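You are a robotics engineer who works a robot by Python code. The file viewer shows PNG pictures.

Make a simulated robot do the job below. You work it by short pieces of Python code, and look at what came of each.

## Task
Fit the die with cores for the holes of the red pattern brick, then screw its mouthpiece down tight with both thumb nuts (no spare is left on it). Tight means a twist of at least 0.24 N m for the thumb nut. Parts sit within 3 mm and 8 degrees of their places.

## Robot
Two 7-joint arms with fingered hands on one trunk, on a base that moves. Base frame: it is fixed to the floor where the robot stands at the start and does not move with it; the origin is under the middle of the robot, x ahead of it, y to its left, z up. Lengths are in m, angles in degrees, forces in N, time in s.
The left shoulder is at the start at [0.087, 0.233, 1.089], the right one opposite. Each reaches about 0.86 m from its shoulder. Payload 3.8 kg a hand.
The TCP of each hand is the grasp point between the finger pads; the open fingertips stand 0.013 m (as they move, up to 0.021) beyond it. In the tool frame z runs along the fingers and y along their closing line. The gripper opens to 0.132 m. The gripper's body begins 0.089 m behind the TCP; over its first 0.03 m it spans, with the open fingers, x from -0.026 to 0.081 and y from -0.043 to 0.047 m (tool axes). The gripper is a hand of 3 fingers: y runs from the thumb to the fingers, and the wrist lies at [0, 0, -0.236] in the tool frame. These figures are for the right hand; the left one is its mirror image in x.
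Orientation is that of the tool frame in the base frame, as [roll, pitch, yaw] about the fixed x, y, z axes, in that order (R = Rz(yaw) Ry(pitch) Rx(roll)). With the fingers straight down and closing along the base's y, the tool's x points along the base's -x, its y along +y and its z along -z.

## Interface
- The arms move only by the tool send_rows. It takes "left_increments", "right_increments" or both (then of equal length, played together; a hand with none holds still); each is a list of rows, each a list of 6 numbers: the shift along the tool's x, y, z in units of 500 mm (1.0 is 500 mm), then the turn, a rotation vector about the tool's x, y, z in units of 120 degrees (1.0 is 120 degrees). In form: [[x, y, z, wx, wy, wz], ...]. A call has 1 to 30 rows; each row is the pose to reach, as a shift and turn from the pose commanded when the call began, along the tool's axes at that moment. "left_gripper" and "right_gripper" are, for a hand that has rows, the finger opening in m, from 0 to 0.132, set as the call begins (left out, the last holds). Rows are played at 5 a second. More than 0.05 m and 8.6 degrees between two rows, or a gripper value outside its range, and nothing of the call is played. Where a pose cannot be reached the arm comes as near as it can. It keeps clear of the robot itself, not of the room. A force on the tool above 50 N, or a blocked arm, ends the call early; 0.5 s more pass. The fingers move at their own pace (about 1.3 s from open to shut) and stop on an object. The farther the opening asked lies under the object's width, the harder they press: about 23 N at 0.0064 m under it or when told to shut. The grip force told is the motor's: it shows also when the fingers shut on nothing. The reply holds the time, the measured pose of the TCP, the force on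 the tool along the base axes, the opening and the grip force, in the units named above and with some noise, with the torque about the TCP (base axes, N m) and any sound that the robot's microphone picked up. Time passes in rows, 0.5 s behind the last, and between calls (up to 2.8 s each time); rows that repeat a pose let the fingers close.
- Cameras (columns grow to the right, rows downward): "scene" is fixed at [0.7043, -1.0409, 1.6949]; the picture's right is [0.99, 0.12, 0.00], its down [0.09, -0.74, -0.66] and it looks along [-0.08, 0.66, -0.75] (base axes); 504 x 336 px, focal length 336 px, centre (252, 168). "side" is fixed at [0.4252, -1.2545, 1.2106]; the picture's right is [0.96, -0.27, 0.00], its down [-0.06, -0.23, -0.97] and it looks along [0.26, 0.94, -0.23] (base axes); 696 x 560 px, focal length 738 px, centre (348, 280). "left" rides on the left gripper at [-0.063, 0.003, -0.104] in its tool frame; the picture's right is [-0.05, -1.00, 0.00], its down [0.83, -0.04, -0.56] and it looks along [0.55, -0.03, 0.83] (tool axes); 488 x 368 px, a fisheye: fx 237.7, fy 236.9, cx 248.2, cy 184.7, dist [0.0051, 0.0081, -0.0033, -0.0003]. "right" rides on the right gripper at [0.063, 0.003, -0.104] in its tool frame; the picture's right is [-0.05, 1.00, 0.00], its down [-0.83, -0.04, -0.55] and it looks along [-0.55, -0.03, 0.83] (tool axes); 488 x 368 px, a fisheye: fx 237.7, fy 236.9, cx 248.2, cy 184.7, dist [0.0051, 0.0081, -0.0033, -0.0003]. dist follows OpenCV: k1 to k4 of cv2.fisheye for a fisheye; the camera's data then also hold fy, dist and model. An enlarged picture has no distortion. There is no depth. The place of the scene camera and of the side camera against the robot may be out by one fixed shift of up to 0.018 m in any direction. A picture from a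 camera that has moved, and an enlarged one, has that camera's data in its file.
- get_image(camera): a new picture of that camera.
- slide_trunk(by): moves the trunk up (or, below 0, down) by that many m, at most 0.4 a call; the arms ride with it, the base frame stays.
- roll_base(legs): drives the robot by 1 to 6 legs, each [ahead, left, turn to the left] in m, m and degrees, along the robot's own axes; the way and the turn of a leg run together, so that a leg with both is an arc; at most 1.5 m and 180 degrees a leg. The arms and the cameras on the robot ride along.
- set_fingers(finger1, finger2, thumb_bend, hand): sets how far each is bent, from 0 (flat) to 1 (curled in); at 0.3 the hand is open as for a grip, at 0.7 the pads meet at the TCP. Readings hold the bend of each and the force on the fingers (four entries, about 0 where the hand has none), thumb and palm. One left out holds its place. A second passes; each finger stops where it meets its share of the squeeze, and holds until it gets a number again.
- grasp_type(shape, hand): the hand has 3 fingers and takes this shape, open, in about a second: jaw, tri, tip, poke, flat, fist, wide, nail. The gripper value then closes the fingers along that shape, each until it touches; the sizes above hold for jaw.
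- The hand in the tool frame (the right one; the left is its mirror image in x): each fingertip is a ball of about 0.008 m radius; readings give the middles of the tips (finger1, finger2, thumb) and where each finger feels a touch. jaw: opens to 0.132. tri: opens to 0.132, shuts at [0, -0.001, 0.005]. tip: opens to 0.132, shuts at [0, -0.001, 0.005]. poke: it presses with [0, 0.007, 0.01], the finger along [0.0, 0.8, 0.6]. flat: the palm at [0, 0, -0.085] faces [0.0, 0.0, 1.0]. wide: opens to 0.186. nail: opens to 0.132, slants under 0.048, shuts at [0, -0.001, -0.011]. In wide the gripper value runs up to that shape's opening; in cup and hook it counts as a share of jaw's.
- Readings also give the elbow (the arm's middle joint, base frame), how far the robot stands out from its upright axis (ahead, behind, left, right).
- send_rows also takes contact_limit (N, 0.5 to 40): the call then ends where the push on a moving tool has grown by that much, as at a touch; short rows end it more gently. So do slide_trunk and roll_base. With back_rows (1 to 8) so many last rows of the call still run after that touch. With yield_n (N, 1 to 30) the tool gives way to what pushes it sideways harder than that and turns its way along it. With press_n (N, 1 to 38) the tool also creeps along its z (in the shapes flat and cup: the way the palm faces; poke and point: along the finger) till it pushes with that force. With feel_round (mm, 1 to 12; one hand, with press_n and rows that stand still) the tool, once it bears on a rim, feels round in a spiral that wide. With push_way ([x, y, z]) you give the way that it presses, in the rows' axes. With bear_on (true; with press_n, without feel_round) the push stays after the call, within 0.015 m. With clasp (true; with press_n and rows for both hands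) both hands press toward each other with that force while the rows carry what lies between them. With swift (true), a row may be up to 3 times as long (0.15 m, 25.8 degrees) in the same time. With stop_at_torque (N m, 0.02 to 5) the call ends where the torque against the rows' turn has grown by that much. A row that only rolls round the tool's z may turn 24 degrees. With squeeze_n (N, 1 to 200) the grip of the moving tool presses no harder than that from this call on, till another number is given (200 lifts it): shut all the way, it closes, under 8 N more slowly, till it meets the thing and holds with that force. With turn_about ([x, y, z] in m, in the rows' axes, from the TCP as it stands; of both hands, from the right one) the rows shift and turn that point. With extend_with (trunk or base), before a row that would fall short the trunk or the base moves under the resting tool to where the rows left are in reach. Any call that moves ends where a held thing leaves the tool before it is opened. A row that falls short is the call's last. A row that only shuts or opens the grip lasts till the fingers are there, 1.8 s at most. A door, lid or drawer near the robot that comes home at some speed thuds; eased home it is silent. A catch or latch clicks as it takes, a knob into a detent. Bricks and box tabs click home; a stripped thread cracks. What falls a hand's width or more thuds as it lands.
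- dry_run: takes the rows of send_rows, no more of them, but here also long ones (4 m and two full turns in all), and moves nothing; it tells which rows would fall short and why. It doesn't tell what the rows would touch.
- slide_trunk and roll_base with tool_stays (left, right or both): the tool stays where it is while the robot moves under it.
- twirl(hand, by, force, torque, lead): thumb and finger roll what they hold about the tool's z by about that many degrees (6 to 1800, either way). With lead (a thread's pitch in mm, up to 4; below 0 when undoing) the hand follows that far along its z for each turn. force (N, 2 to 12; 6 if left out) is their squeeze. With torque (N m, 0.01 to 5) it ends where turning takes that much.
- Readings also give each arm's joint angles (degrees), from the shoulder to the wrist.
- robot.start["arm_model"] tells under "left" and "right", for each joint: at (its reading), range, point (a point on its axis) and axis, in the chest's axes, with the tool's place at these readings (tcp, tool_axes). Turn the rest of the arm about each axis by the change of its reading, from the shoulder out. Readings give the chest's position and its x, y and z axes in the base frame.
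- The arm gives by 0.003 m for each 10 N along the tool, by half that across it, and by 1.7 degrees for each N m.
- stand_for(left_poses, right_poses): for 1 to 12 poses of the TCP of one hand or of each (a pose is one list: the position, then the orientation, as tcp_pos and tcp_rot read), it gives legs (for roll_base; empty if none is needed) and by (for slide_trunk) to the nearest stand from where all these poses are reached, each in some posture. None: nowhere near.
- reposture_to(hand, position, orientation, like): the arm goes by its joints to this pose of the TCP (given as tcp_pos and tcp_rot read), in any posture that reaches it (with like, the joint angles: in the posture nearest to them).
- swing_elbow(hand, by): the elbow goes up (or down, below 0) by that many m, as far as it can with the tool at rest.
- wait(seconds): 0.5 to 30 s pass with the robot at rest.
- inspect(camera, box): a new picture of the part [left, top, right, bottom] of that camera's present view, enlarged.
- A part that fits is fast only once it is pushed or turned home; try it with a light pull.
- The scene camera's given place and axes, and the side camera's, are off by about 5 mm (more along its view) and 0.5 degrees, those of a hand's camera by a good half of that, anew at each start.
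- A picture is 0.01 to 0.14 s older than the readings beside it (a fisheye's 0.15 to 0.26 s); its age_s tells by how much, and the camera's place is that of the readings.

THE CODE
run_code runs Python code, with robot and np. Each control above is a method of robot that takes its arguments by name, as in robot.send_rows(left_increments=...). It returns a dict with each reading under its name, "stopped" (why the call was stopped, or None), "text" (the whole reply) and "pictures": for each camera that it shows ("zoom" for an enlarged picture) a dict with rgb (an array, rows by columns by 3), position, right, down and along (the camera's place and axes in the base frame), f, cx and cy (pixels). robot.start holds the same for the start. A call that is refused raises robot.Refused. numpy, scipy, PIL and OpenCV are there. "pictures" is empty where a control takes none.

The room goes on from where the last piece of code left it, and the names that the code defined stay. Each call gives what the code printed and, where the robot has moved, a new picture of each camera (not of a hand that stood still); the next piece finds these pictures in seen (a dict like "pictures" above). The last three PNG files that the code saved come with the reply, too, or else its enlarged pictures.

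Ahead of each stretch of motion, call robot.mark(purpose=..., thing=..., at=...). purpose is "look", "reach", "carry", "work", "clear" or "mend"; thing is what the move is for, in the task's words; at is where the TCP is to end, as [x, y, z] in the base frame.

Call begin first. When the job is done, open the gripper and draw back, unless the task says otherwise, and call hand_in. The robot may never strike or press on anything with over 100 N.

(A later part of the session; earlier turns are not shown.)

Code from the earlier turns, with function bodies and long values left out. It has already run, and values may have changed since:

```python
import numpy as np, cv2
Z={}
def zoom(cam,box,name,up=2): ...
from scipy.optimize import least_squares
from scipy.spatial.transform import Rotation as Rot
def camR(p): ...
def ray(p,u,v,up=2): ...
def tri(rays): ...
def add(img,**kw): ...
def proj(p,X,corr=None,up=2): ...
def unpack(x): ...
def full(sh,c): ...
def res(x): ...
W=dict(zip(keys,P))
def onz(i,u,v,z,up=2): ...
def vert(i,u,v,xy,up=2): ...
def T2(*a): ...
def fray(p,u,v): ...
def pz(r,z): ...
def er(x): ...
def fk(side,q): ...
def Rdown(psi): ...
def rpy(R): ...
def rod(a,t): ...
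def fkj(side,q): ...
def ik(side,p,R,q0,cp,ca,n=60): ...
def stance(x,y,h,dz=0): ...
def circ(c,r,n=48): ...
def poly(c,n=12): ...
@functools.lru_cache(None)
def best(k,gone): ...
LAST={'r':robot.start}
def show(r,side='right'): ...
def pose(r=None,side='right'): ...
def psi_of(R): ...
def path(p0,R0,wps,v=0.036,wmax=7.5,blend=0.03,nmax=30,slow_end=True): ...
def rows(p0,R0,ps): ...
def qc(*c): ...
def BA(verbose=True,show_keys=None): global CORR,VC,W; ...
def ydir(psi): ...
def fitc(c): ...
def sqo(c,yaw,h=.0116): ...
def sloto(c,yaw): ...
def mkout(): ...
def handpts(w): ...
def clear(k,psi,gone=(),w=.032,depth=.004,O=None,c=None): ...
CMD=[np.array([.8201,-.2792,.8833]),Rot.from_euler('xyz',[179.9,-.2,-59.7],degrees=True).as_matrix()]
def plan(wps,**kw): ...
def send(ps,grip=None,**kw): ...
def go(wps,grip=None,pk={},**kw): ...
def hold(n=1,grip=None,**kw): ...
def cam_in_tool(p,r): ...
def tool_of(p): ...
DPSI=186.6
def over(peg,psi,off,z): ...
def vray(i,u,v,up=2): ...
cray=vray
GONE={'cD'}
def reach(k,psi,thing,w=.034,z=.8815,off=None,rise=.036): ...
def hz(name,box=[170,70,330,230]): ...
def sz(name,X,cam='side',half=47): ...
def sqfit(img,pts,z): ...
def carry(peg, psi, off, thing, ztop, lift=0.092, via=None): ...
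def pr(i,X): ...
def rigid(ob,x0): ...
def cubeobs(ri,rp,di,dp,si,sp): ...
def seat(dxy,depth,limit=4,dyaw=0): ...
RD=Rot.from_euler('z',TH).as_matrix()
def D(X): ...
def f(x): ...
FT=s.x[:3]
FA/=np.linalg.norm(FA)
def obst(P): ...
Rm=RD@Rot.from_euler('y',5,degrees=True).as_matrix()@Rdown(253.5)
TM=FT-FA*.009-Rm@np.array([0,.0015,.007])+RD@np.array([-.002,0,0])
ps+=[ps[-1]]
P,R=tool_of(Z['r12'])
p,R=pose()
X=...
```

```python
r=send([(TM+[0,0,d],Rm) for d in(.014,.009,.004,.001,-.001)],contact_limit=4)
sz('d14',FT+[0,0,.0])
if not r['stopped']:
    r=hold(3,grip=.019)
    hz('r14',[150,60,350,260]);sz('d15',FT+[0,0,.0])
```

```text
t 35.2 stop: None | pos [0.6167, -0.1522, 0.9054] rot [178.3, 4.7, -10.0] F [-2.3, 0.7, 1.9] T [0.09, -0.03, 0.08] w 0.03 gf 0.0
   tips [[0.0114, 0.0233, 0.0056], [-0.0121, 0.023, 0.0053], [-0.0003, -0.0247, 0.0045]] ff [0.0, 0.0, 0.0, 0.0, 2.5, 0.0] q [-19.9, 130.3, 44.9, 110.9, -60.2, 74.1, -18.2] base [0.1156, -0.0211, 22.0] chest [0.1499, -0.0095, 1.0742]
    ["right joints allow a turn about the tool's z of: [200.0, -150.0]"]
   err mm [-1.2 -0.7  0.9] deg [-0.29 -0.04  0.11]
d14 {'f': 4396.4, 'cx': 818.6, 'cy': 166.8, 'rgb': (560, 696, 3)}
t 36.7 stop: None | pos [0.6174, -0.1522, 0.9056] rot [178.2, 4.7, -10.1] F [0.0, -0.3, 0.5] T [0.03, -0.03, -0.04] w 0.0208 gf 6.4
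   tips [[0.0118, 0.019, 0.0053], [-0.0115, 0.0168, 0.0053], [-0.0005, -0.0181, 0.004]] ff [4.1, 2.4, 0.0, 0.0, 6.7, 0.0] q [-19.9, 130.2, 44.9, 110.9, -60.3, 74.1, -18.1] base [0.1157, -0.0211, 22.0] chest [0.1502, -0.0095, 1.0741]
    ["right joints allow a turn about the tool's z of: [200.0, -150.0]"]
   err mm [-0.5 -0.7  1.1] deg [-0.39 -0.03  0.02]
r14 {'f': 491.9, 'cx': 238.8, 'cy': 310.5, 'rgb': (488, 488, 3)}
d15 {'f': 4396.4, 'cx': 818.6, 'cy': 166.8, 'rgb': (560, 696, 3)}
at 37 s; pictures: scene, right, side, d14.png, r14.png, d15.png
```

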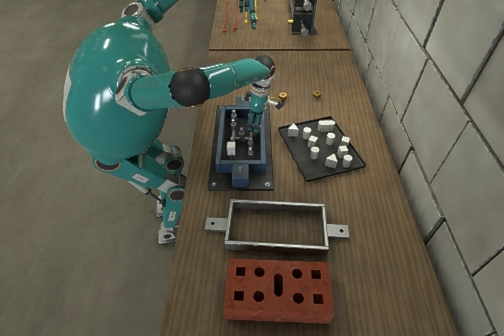

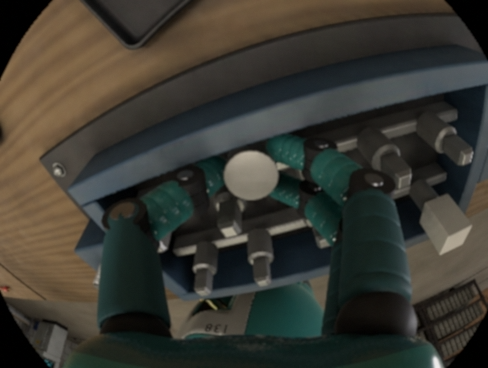

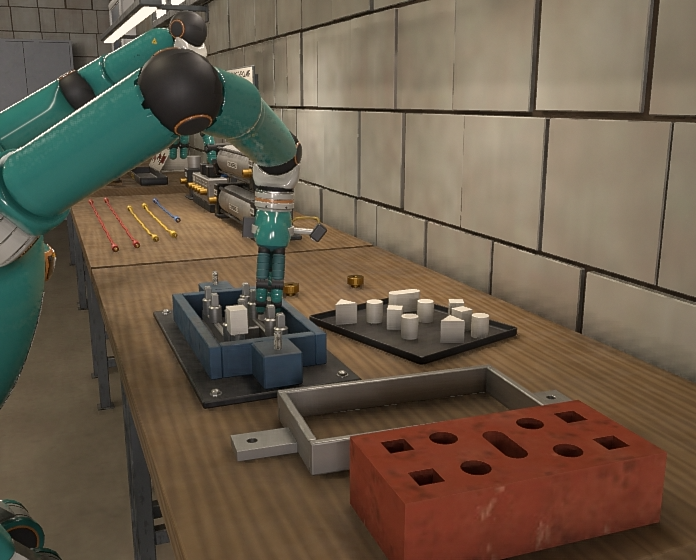

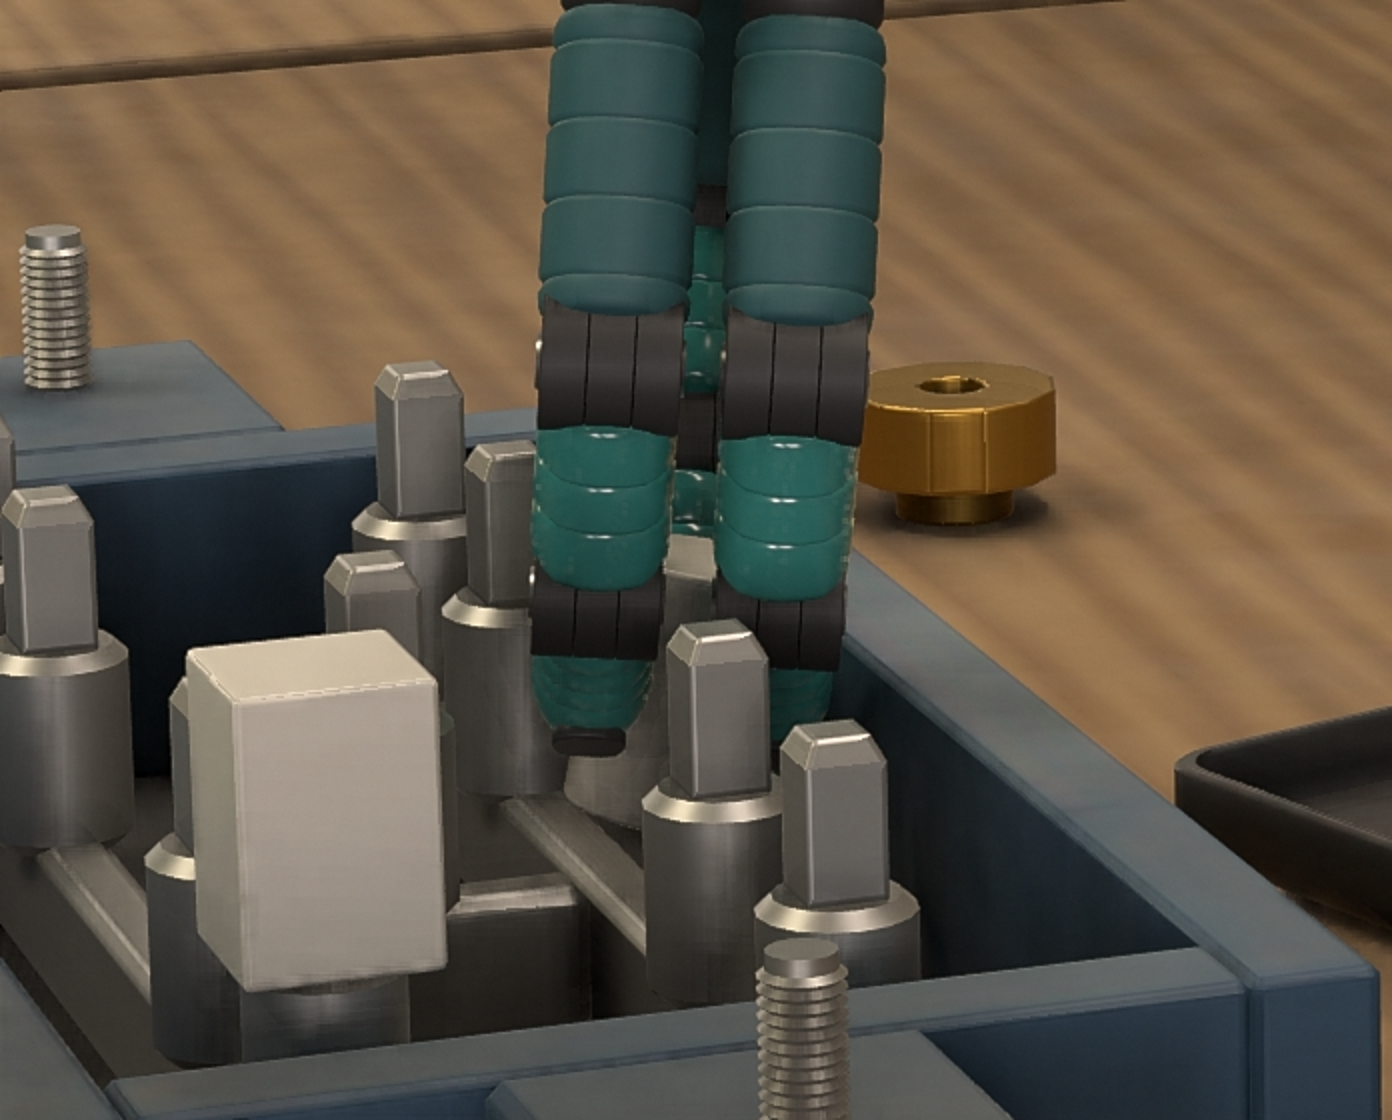

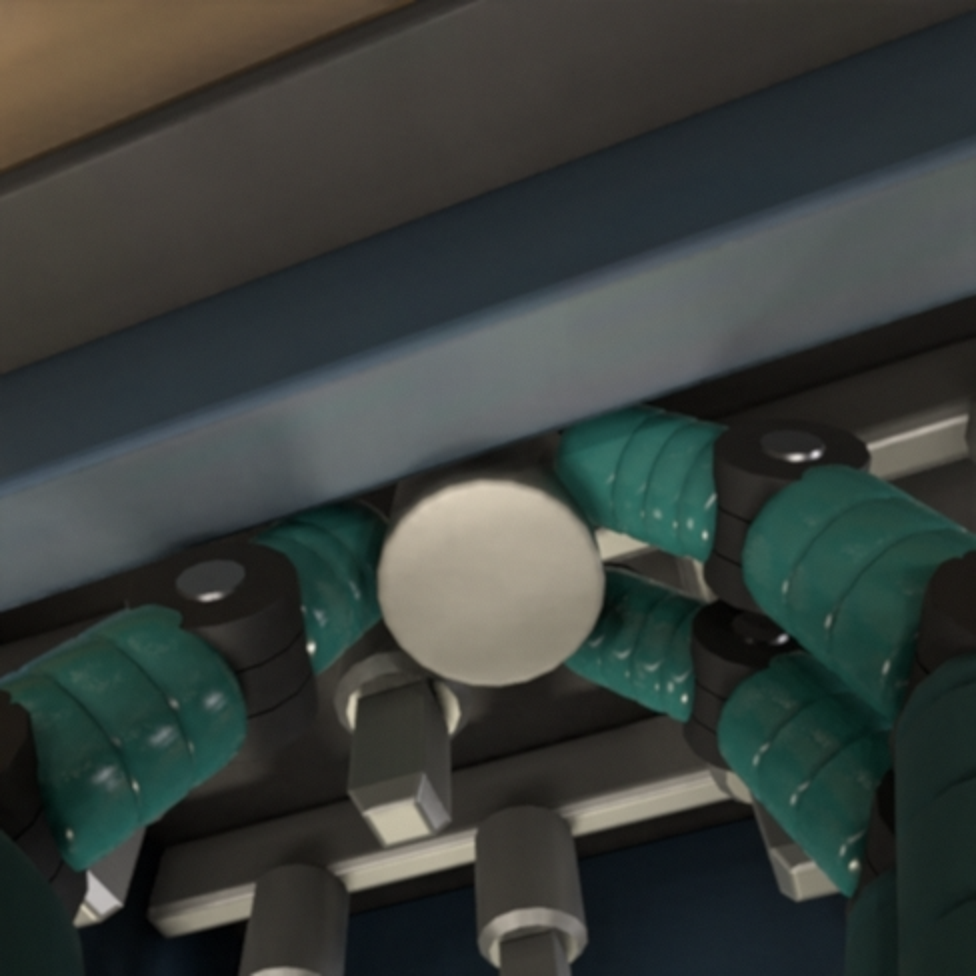

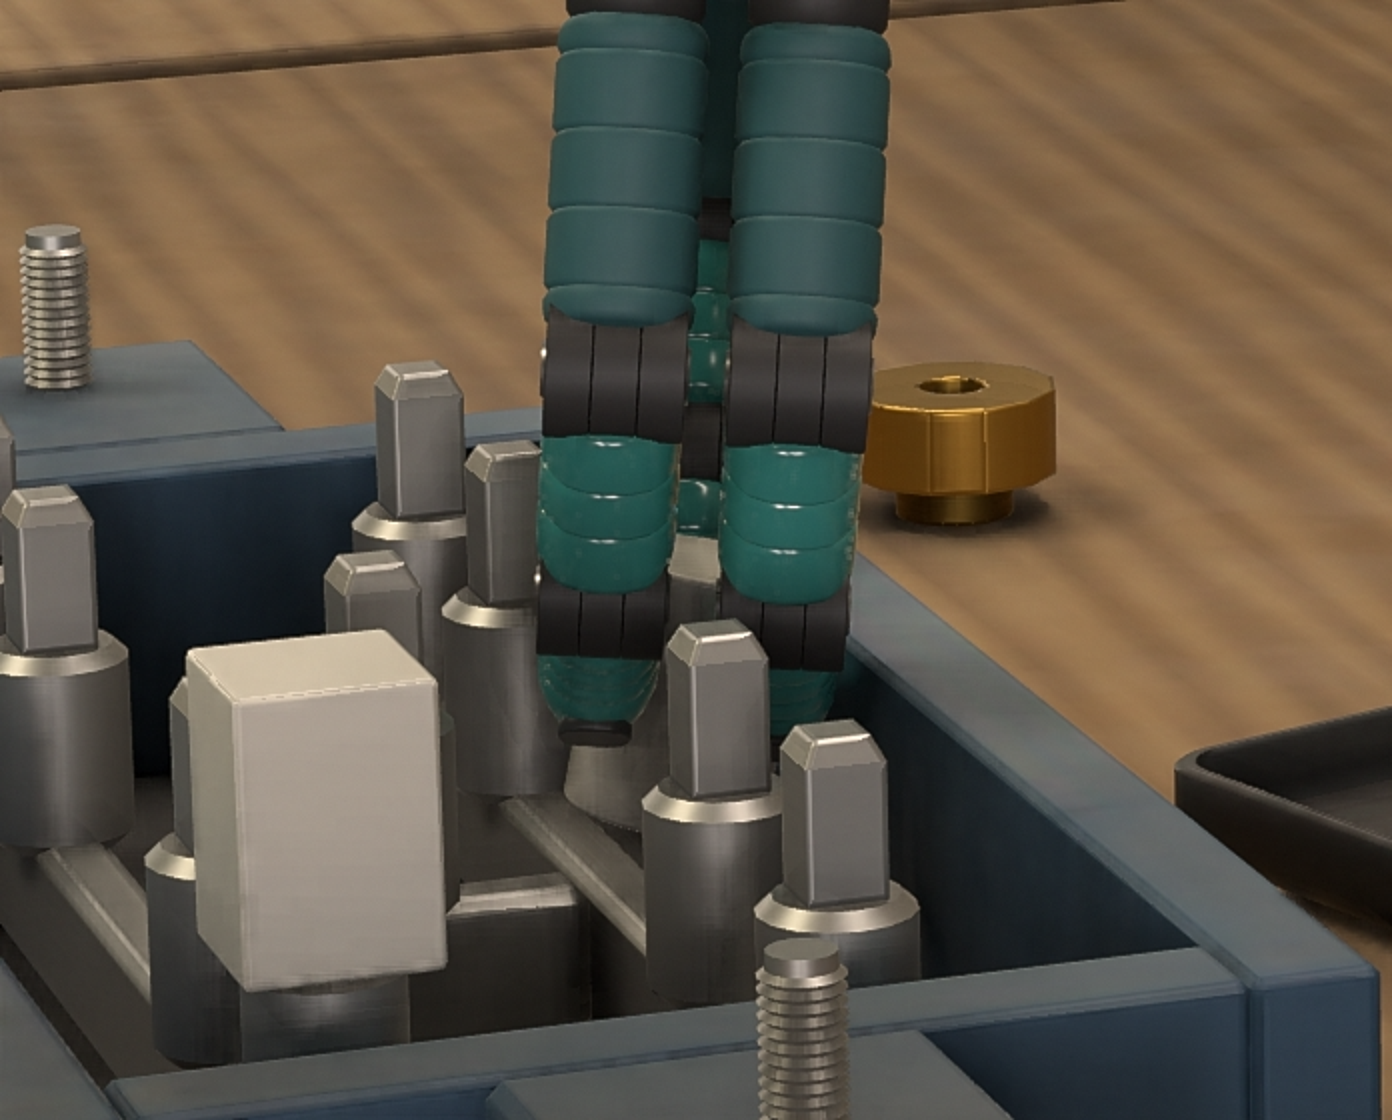

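```python
p,R=pose();top=onz('r14',492,587,FT[2]);print(top-FT)
top=(top+FT)/2;foot_t=R.T@(top-.035*FA-p);print(foot_t)
ax=np.cross(FA,[0,0,1]);Rup=Rot.from_rotvec(ax/np.linalg.norm(ax)*np.arccos(FA[2])).as_matrix()@CMD[1]
tg=W['R2']+[0,0,.007]-Rup@foot_t
up=RD@np.array([.1,-.01,1.])
ps=[(CMD[0]+up*d,CMD[1]) for d in(.004,.011,.021,.033,.045)]
ps+=path(ps[-1][0],CMD[1],[(CMD[0]+up*.066,CMD[1]),(tg+[0,0,.008],Rup),(tg,Rup)],v=.016,blend=.006)
ps+=[ps[-1]]*2
print(len(ps),[np.round(D(q+Rr@foot_t)[0],3).tolist() for q,Rr in ps])
robot.mark(purpose='mend',thing='round core',at=(tg-[0,0,.027]).tolist())
r=send(ps)
hz('r16',[150,60,350,260]);sz('d16',W['R2']+[0,0,.015]);sz('s16',W['R2']+[0,0,.01],'scene')
```

```text
[-0.001  -0.0019  0.    ]
[-0.0004  0.0012  0.0329]
12 [[0.047, 0.031, 0.876], [0.047, 0.031, 0.883], [0.048, 0.031, 0.893], [0.05, 0.031, 0.905], [0.051, 0.03, 0.917], [0.052, 0.03, 0.925], [0.051, 0.032, 0.937], [0.041, 0.04, 0.937], [0.032, 0.047, 0.935], [0.031, 0.048, 0.928], [0.031, 0.048, 0.928], [0.031, 0.048, 0.928]]
t 39.6 stop: None | pos [0.5945, -0.137, 0.9629] rot [-179.5, -5.2, -10.1] F [0.5, -0.8, -0.9] T [0.0, 0.0, 0.06] w 0.0197 gf 2.4
   tips [[0.0118, 0.019, 0.0053], [-0.0117, 0.0185, 0.0047], [0.0001, -0.0187, 0.0039]] ff [2.5, 1.0, 0.0, 0.0, 2.8, 0.0] q [-7.1, 126.9, 47.2, 121.2, -65.0, 78.9, -5.8] base [0.1157, -0.0211, 22.0] chest [0.1503, -0.0095, 1.0741]
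    ["right joints allow a turn about the tool's z of: [180.0, -160.0]"]
   err mm [-0.6 -0.5  2.4] deg [-0.07 -0.04 -0.01]
r16 {'f': 491.9, 'cx': 238.8, 'cy': 310.5, 'rgb': (488, 488, 3)}
d16 {'f': 4396.4, 'cx': 914.0, 'cy': 280.0, 'rgb': (560, 696, 3)}
s16 {'f': 1978.9, 'cx': 263.8, 'cy': 471.6, 'rgb': (336, 504, 3)}
at 40 s; pictures: scene, right, side, r16.png, d16.png, s16.png
```

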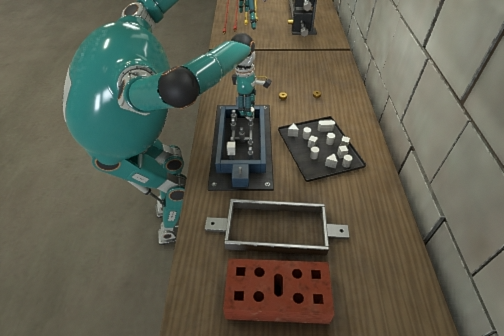

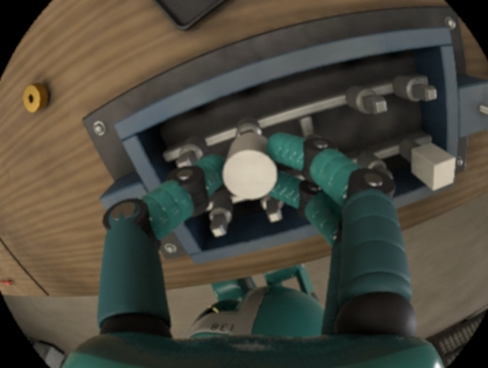

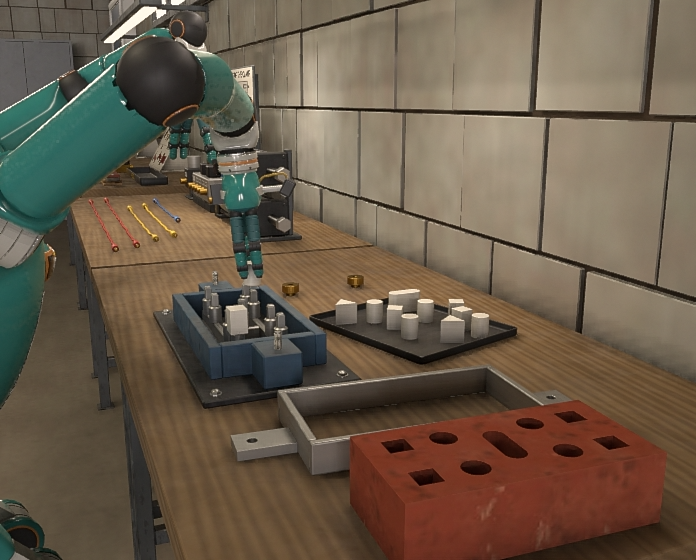

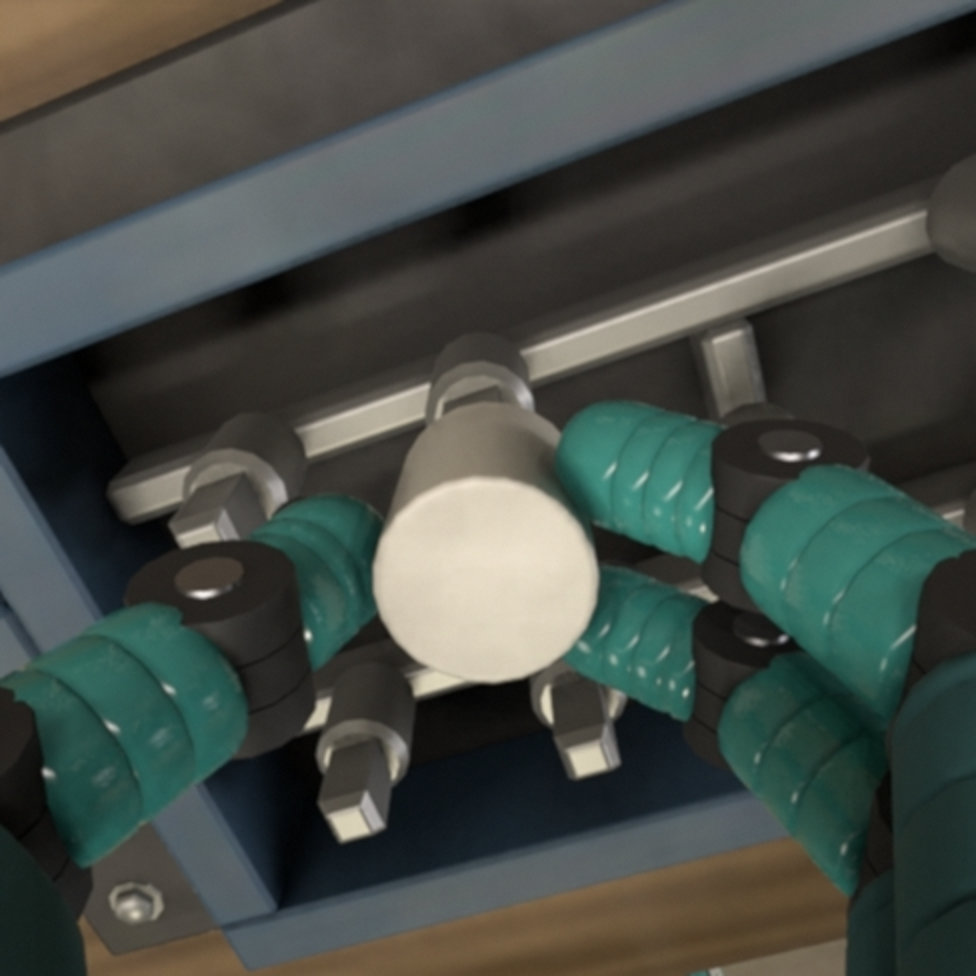

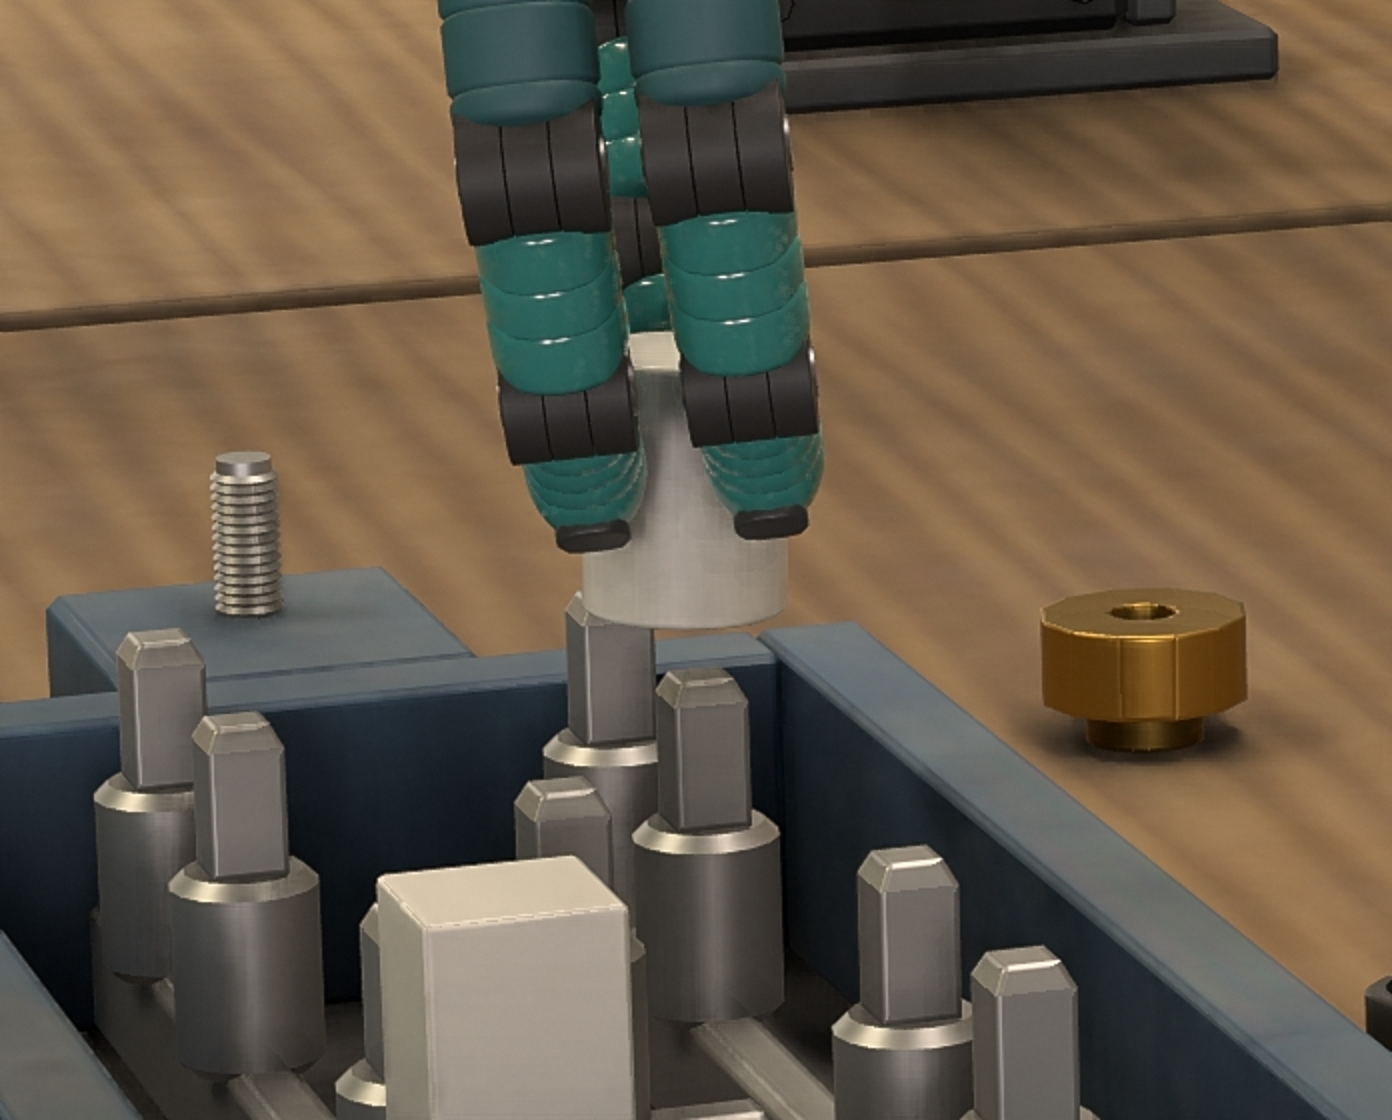

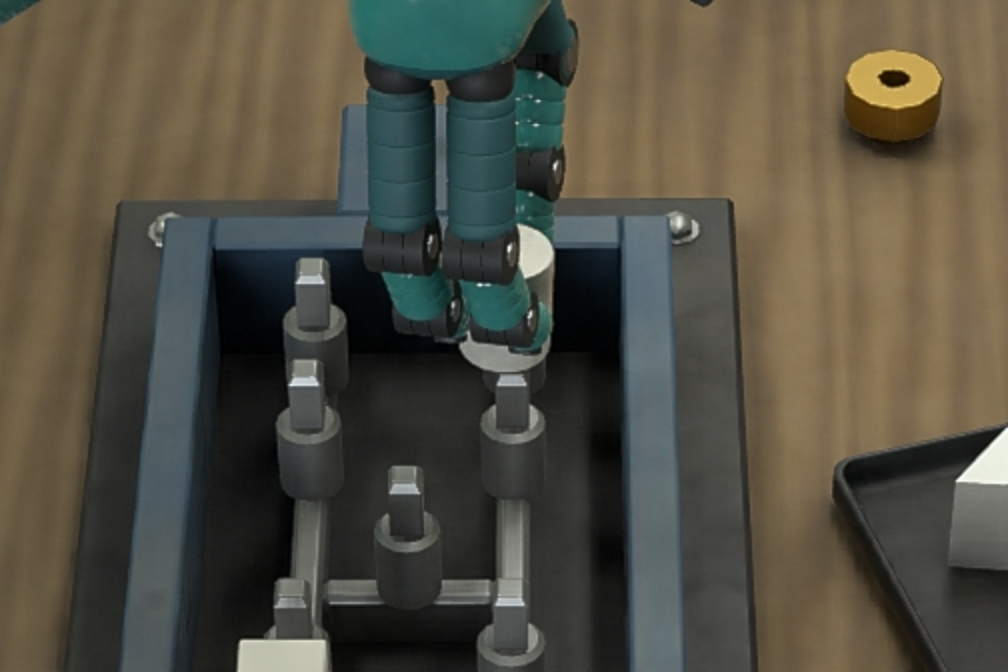

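```python
def cylfit(peg,topr,botr,r=.0134):
    def f(x):
        ax=np.array([x[3],x[4],1.]);ax/=np.linalg.norm(ax);o_=[]
        for pts,c in((topr,x[:3]+.035*ax),(botr,x[:3])):
            for i,qs in pts.items():
                for q in qs:
                    o,d=cray(i,*q);X=o+d*((c-o)@ax)/(d@ax);e=X-c;n=np.linalg.norm(e)
                    tang=np.cross(ax,e/n);m=np.cross(tang,d);m/=np.linalg.norm(m)
                    o_.append((n-r)*abs(m@e/n))
        return np.r_[o_,x[3]*.003,x[4]*.003]*1e3
    s=least_squares(f,np.r_[W[peg]+[0,0,.007],0,0],x_scale=1e-3)
    print('foot-peg mm',np.round((s.x[:3]-W[peg])*1e3,1),'tilt',np.round(np.degrees(s.x[3:]),1),'res',np.round(np.abs(s.fun).max(),2));return s.x[:3]-W[peg]
d=cylfit('R2',{'r16':[(373,572),(598,580),(485,478),(492,681)],'d16':[(655,332),(660,369)],'s16':[(554,255),(520,226)]},{'r16':[(487,404),(440,417),(540,416)],'d16':[(583,607),(787,603),(685,628)],'s16':[(459,342),(551,344),(505,370)]})
print(pr('r16',W['L1']),pr('r16',W['L2']),pr('r16',W['R1']))
```

```text
foot-peg mm [-2.3 -0.5  9.1] tilt [1.7 1.1] res 1.08
[355.4312 819.7936] [592.7779 754.5805] [212.3935 544.5902]
at 40 s; pictures: none, as the robot has not moved
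```

```python
r=seat([.0023,.0005],.0285)
sz('d17',W['R2']+[0,0,.005])
```

```text
t 41.9 stop: None | pos [0.5972, -0.1363, 0.9315] rot [-179.7, -5.2, -10.0] F [-2.1, 0.4, 2.2] T [-0.05, 0.0, -0.03] w 0.0202 gf 4.6
   tips [[0.012, 0.0175, 0.0044], [-0.0117, 0.0185, 0.0047], [0.0001, -0.0187, 0.0039]] ff [1.8, 1.8, 0.0, 0.0, 2.4, 0.1] q [-14.3, 127.2, 48.7, 122.4, -69.3, 74.6, -4.4] base [0.1156, -0.0211, 22.0] chest [0.15, -0.0099, 1.0752]
    ["right joints allow a turn about the tool's z of: [190.0, -170.0]"]
   err mm [-0.2 -0.3  1.5] deg [-0.26 -0.01  0.07]
d17 {'f': 4396.4, 'cx': 914.0, 'cy': 244.3, 'rgb': (560, 696, 3)}
at 42 s; pictures: scene, right, side, d17.png
```

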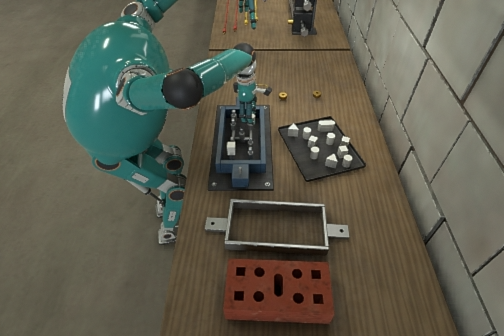

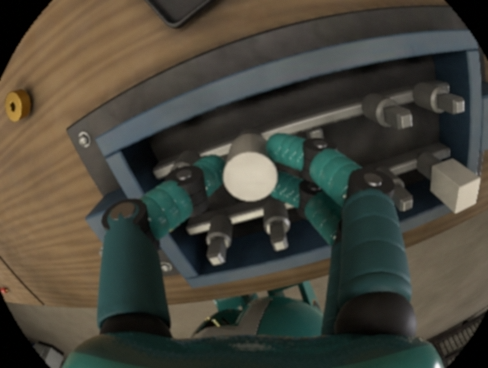

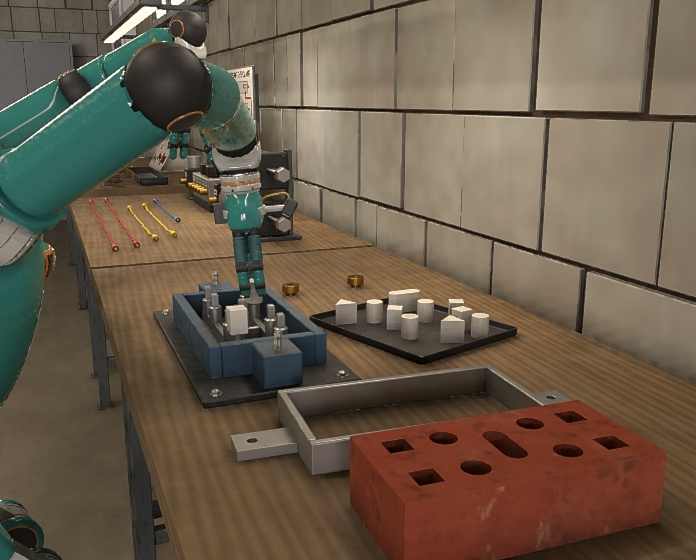

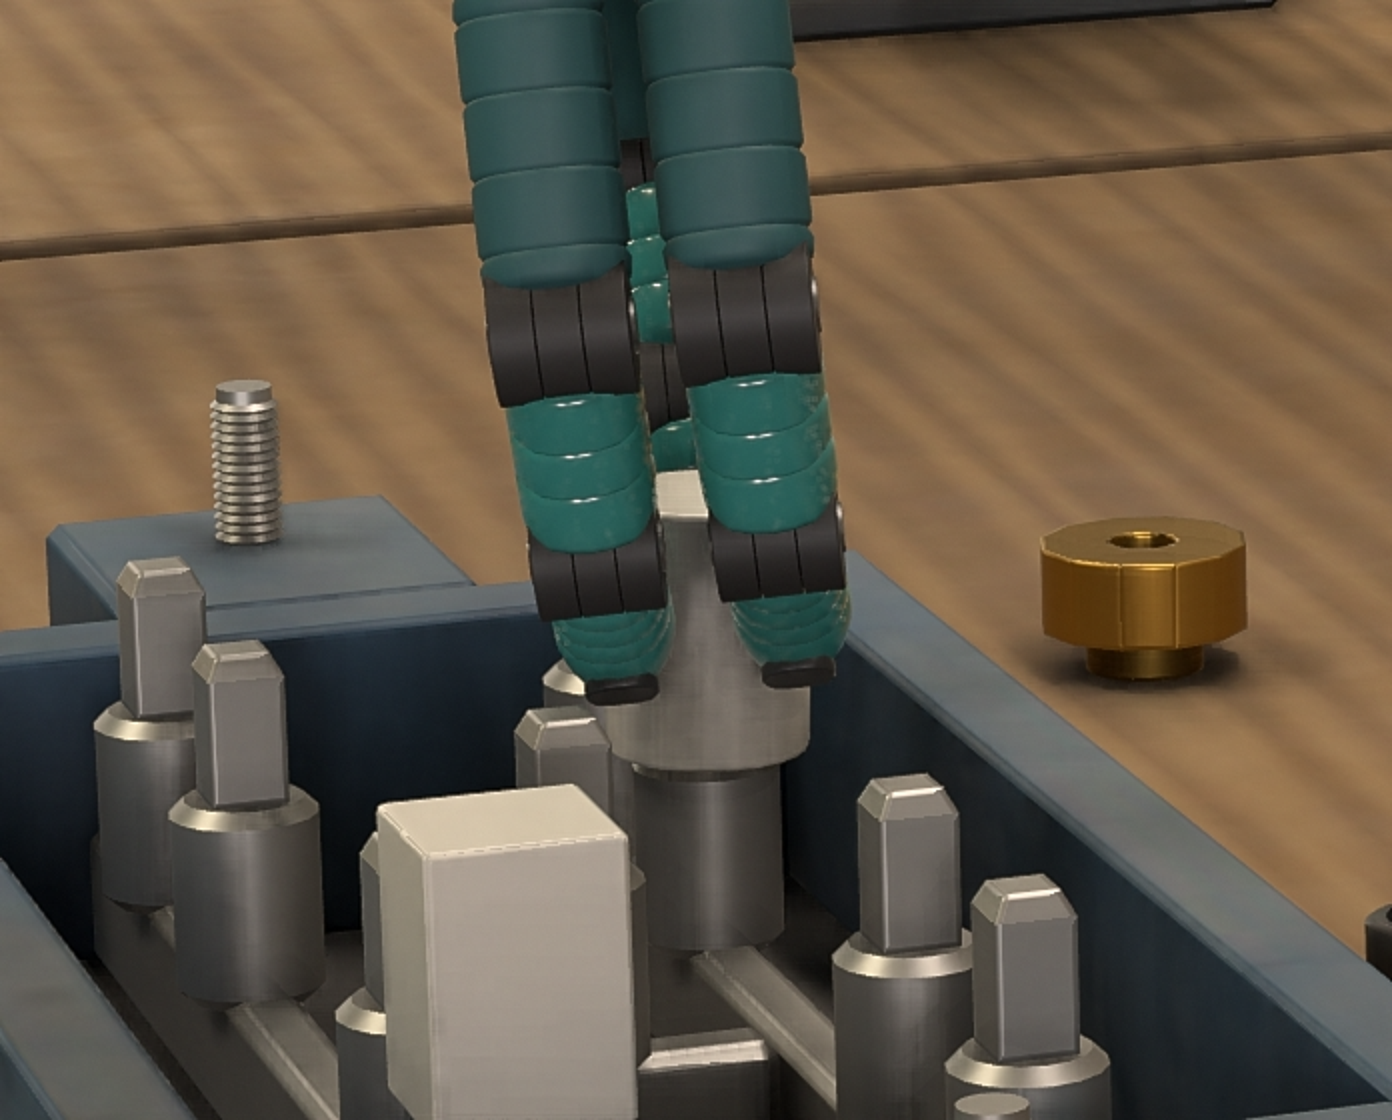

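```python
def release(thing,w=.032):
    robot.mark(purpose='clear',thing=thing,at=CMD[0].tolist());return hold(1,grip=w)
def reach(k,psi,thing,z=.8805,off=None,rise=.046,grip=None):
    off=np.array(off if off is not None else ([0,.0015] if k[0]=='c' else [0,-.0005]))
    t=over(k,psi,off,z);p0,R0=CMD
    rw,ps=plan([(p0+[0,0,rise],R0),(t+[0,0,.075],psi),(t+[0,0,.03],psi),(t,psi)],v=.03,blend=.016)
    ps=ps[:-1]+[(t+[0,0,min(.002,(ps[-2][0][2]-t[2])/2)],ps[-1][1]),ps[-1]]
    dr=robot.dry_run(right_increments=rows(CMD[0],CMD[1],ps))['text']
    if not dr.startswith('every row'):print(dr);return
    robot.mark(purpose='reach',thing=thing,at=t.tolist())
    return send(ps,grip)
release('round core')
r=reach('cC',186.6,'round core')
if r and not r['stopped']:
    r=hold(2,grip=.0185)
    hz('r18');sz('d18',W['R2'])
```

```text
t 43.0 stop: None | pos [0.5976, -0.1358, 0.9304] rot [-179.7, -5.1, -10.1] F [-0.2, -0.5, -0.6] T [0.02, 0.01, 0.03] w 0.0303 gf 0.1
   tips [[0.0123, 0.0231, 0.0072], [-0.0123, 0.0224, 0.0057], [0.0003, -0.0251, 0.0046]] ff [0.0, 0.0, 0.0, 0.1, 0.0, 0.0] q [-14.3, 127.2, 48.6, 122.3, -69.4, 74.4, -4.4] base [0.1157, -0.0211, 22.0] chest [0.1504, -0.0099, 1.0751]
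    ["right joints allow a turn about the tool's z of: [190.0, -170.0]"]
   err mm [0.2 0.2 0.4] deg [-0.25  0.09 -0.03]
t 46.5 stop: None | pos [0.8283, -0.2282, 0.8814] rot [179.8, -0.1, -83.1] F [-0.2, -0.3, 0.0] T [-0.03, -0.03, -0.04] w 0.0308 gf 0.0
   tips [[0.0123, 0.0231, 0.0072], [-0.0128, 0.0233, 0.0057], [0.0003, -0.0251, 0.0046]] ff [0.1, 0.1, 0.0, 0.0, 0.0, 0.0] q [-51.1, 147.3, 52.0, 51.2, -49.3, 75.2, 13.3] base [0.1156, -0.0211, 22.0] chest [0.1485, -0.0109, 1.0805]
    ["right joints allow a turn about the tool's z of: [150.0, -190.0]"]
   err mm [0.2 0.2 0.9] deg [-0.12  0.19  0.3 ]
t 47.5 stop: None | pos [0.8283, -0.2285, 0.8818] rot [-180.0, -0.1, -83.3] F [0.0, 0.3, 0.2] T [-0.06, 0.0, -0.04] w 0.0215 gf 10.7
   tips [[0.012, 0.0177, 0.0044], [-0.0126, 0.0175, 0.0053], [-0.0002, -0.0181, 0.0029]] ff [4.0, 3.7, 0.0, 0.1, 8.0, 0.1] q [-51.0, 147.2, 51.9, 51.3, -49.3, 75.2, 13.3] base [0.1157, -0.0211, 22.0] chest [0.1485, -0.0109, 1.0805]
    ["right joints allow a turn about the tool's z of: [150.0, -190.0]"]
   err mm [ 0.2 -0.1  1.3] deg [-0.1  -0.01  0.1 ]
r18 {'f': 640.9, 'cx': 237.9, 'cy': 355.0, 'rgb': (488, 488, 3)}
d18 {'f': 4396.4, 'cx': 914.0, 'cy': 226.4, 'rgb': (560, 696, 3)}
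at 48 s; pictures: scene, right, side, r18.png, d18.png
```

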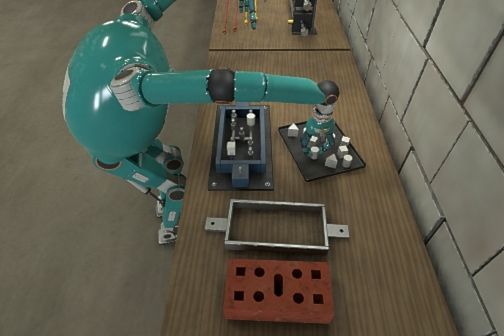

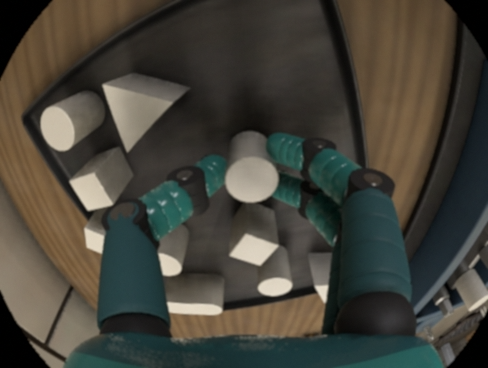

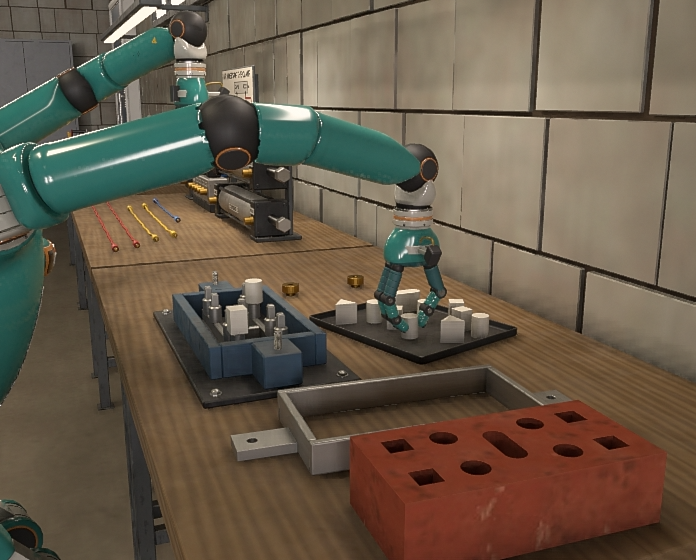

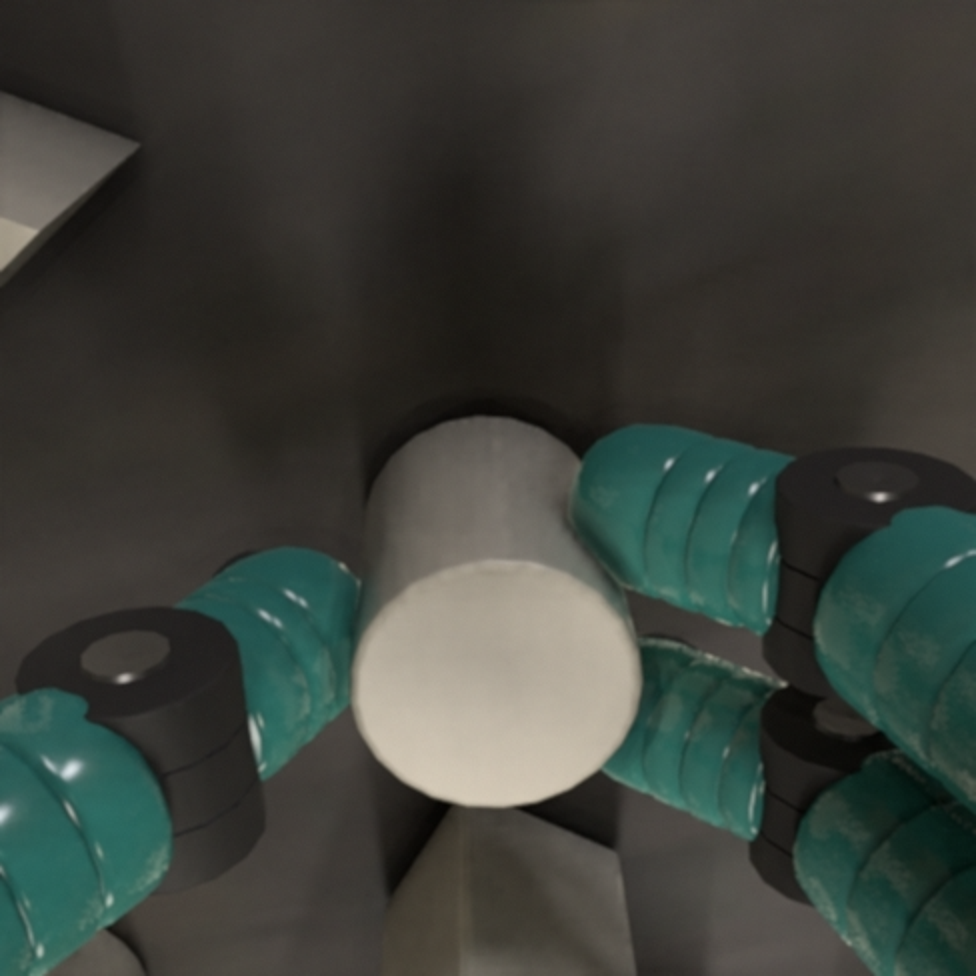

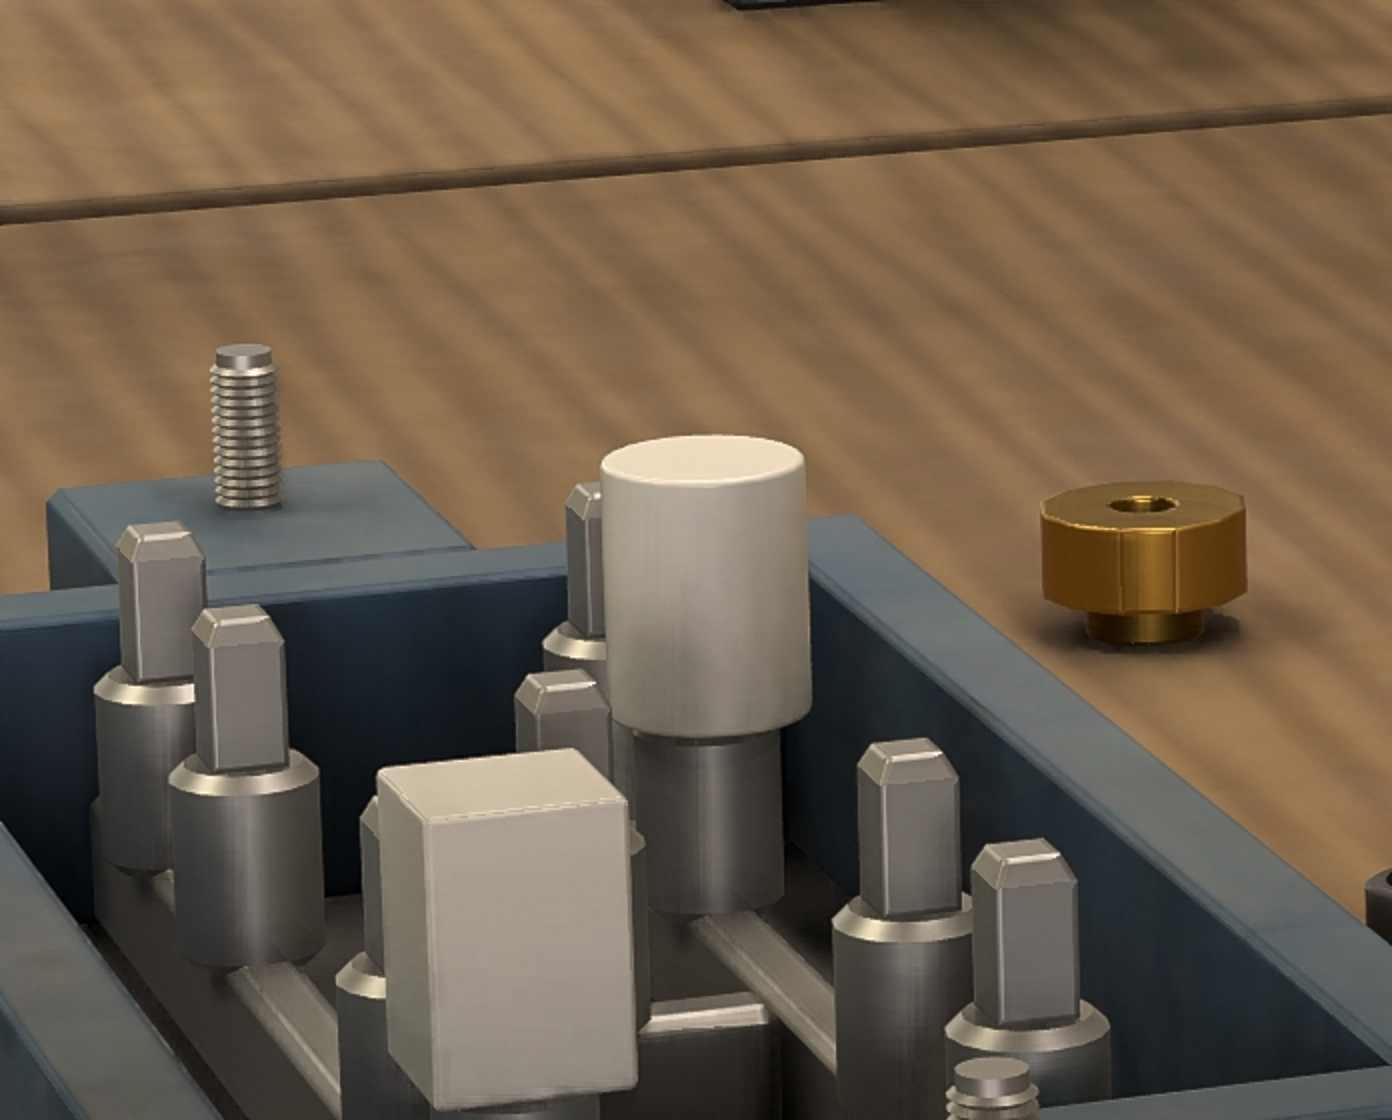

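```python
GONE.add('cC')
def carry(peg,psi,off,thing,ztop):
    z=W[peg][2]+.007+.035+ztop
    tg=over(peg,psi,off[:2],z);p0,R0=CMD[0],CMD[1]
    d=tg-p0;d[2]=0;d/=np.linalg.norm(d);zz=z+.026
    dps=(psi-psi_of(R0)+180)%360-180
    wps=[(p0+[0,0,.058],R0),(np.r_[(p0+d*.04)[:2],zz],Rot.from_euler('z',dps*.15,degrees=True).as_matrix()@R0),(np.r_[tg[:2],zz],psi),(tg,psi)]
    rw,ps=plan(wps,v=.028,blend=.016);ps=ps+[ps[-1]]
    dr=robot.dry_run(right_increments=rows(CMD[0],CMD[1],ps))['text']
    if not dr.startswith('every row'):print(dr);return
    robot.mark(purpose='carry',thing=thing,at=(tg-[0,0,.027]).tolist())
    return send(ps)
def look(n,peg):hz('r%d'%n,[150,60,350,260]);sz('d%d'%n,W[peg]+[0,0,.015]);sz('s%d'%n,W[peg]+[0,0,.015],'scene')
r=carry('L2',DPSI,np.array([.0005,.0012]),'round core',-.003)
if r:look(19,'L2')
```

```text
t 51.2 stop: None | pos [0.5365, -0.146, 0.9602] rot [-180.0, -0.1, -83.3] F [0.1, -0.3, -0.3] T [-0.01, 0.01, -0.03] w 0.0216 gf 9.8
   tips [[0.0127, 0.0169, 0.0053], [-0.0126, 0.0175, 0.0053], [-0.0002, -0.0181, 0.0029]] ff [4.5, 3.9, 0.0, 0.1, 7.7, 0.0] q [-11.4, 121.6, 54.0, 129.0, -62.2, 82.3, 72.6] base [0.1157, -0.0211, 22.0] chest [0.1485, -0.0109, 1.0805]
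    ["right joints allow a turn about the tool's z of: [100.0, -240.0]"]
   err mm [-0.3 -1.9  0.6] deg [-0.1  -0.01  0.1 ]
r19 {'f': 491.9, 'cx': 238.8, 'cy': 310.5, 'rgb': (488, 488, 3)}
d19 {'f': 4396.4, 'cx': 1152.3, 'cy': 262.1, 'rgb': (560, 696, 3)}
s19 {'f': 1978.9, 'cx': 366.9, 'cy': 477.5, 'rgb': (336, 504, 3)}
at 51 s; pictures: scene, right, side, r19.png, d19.png, s19.png
```

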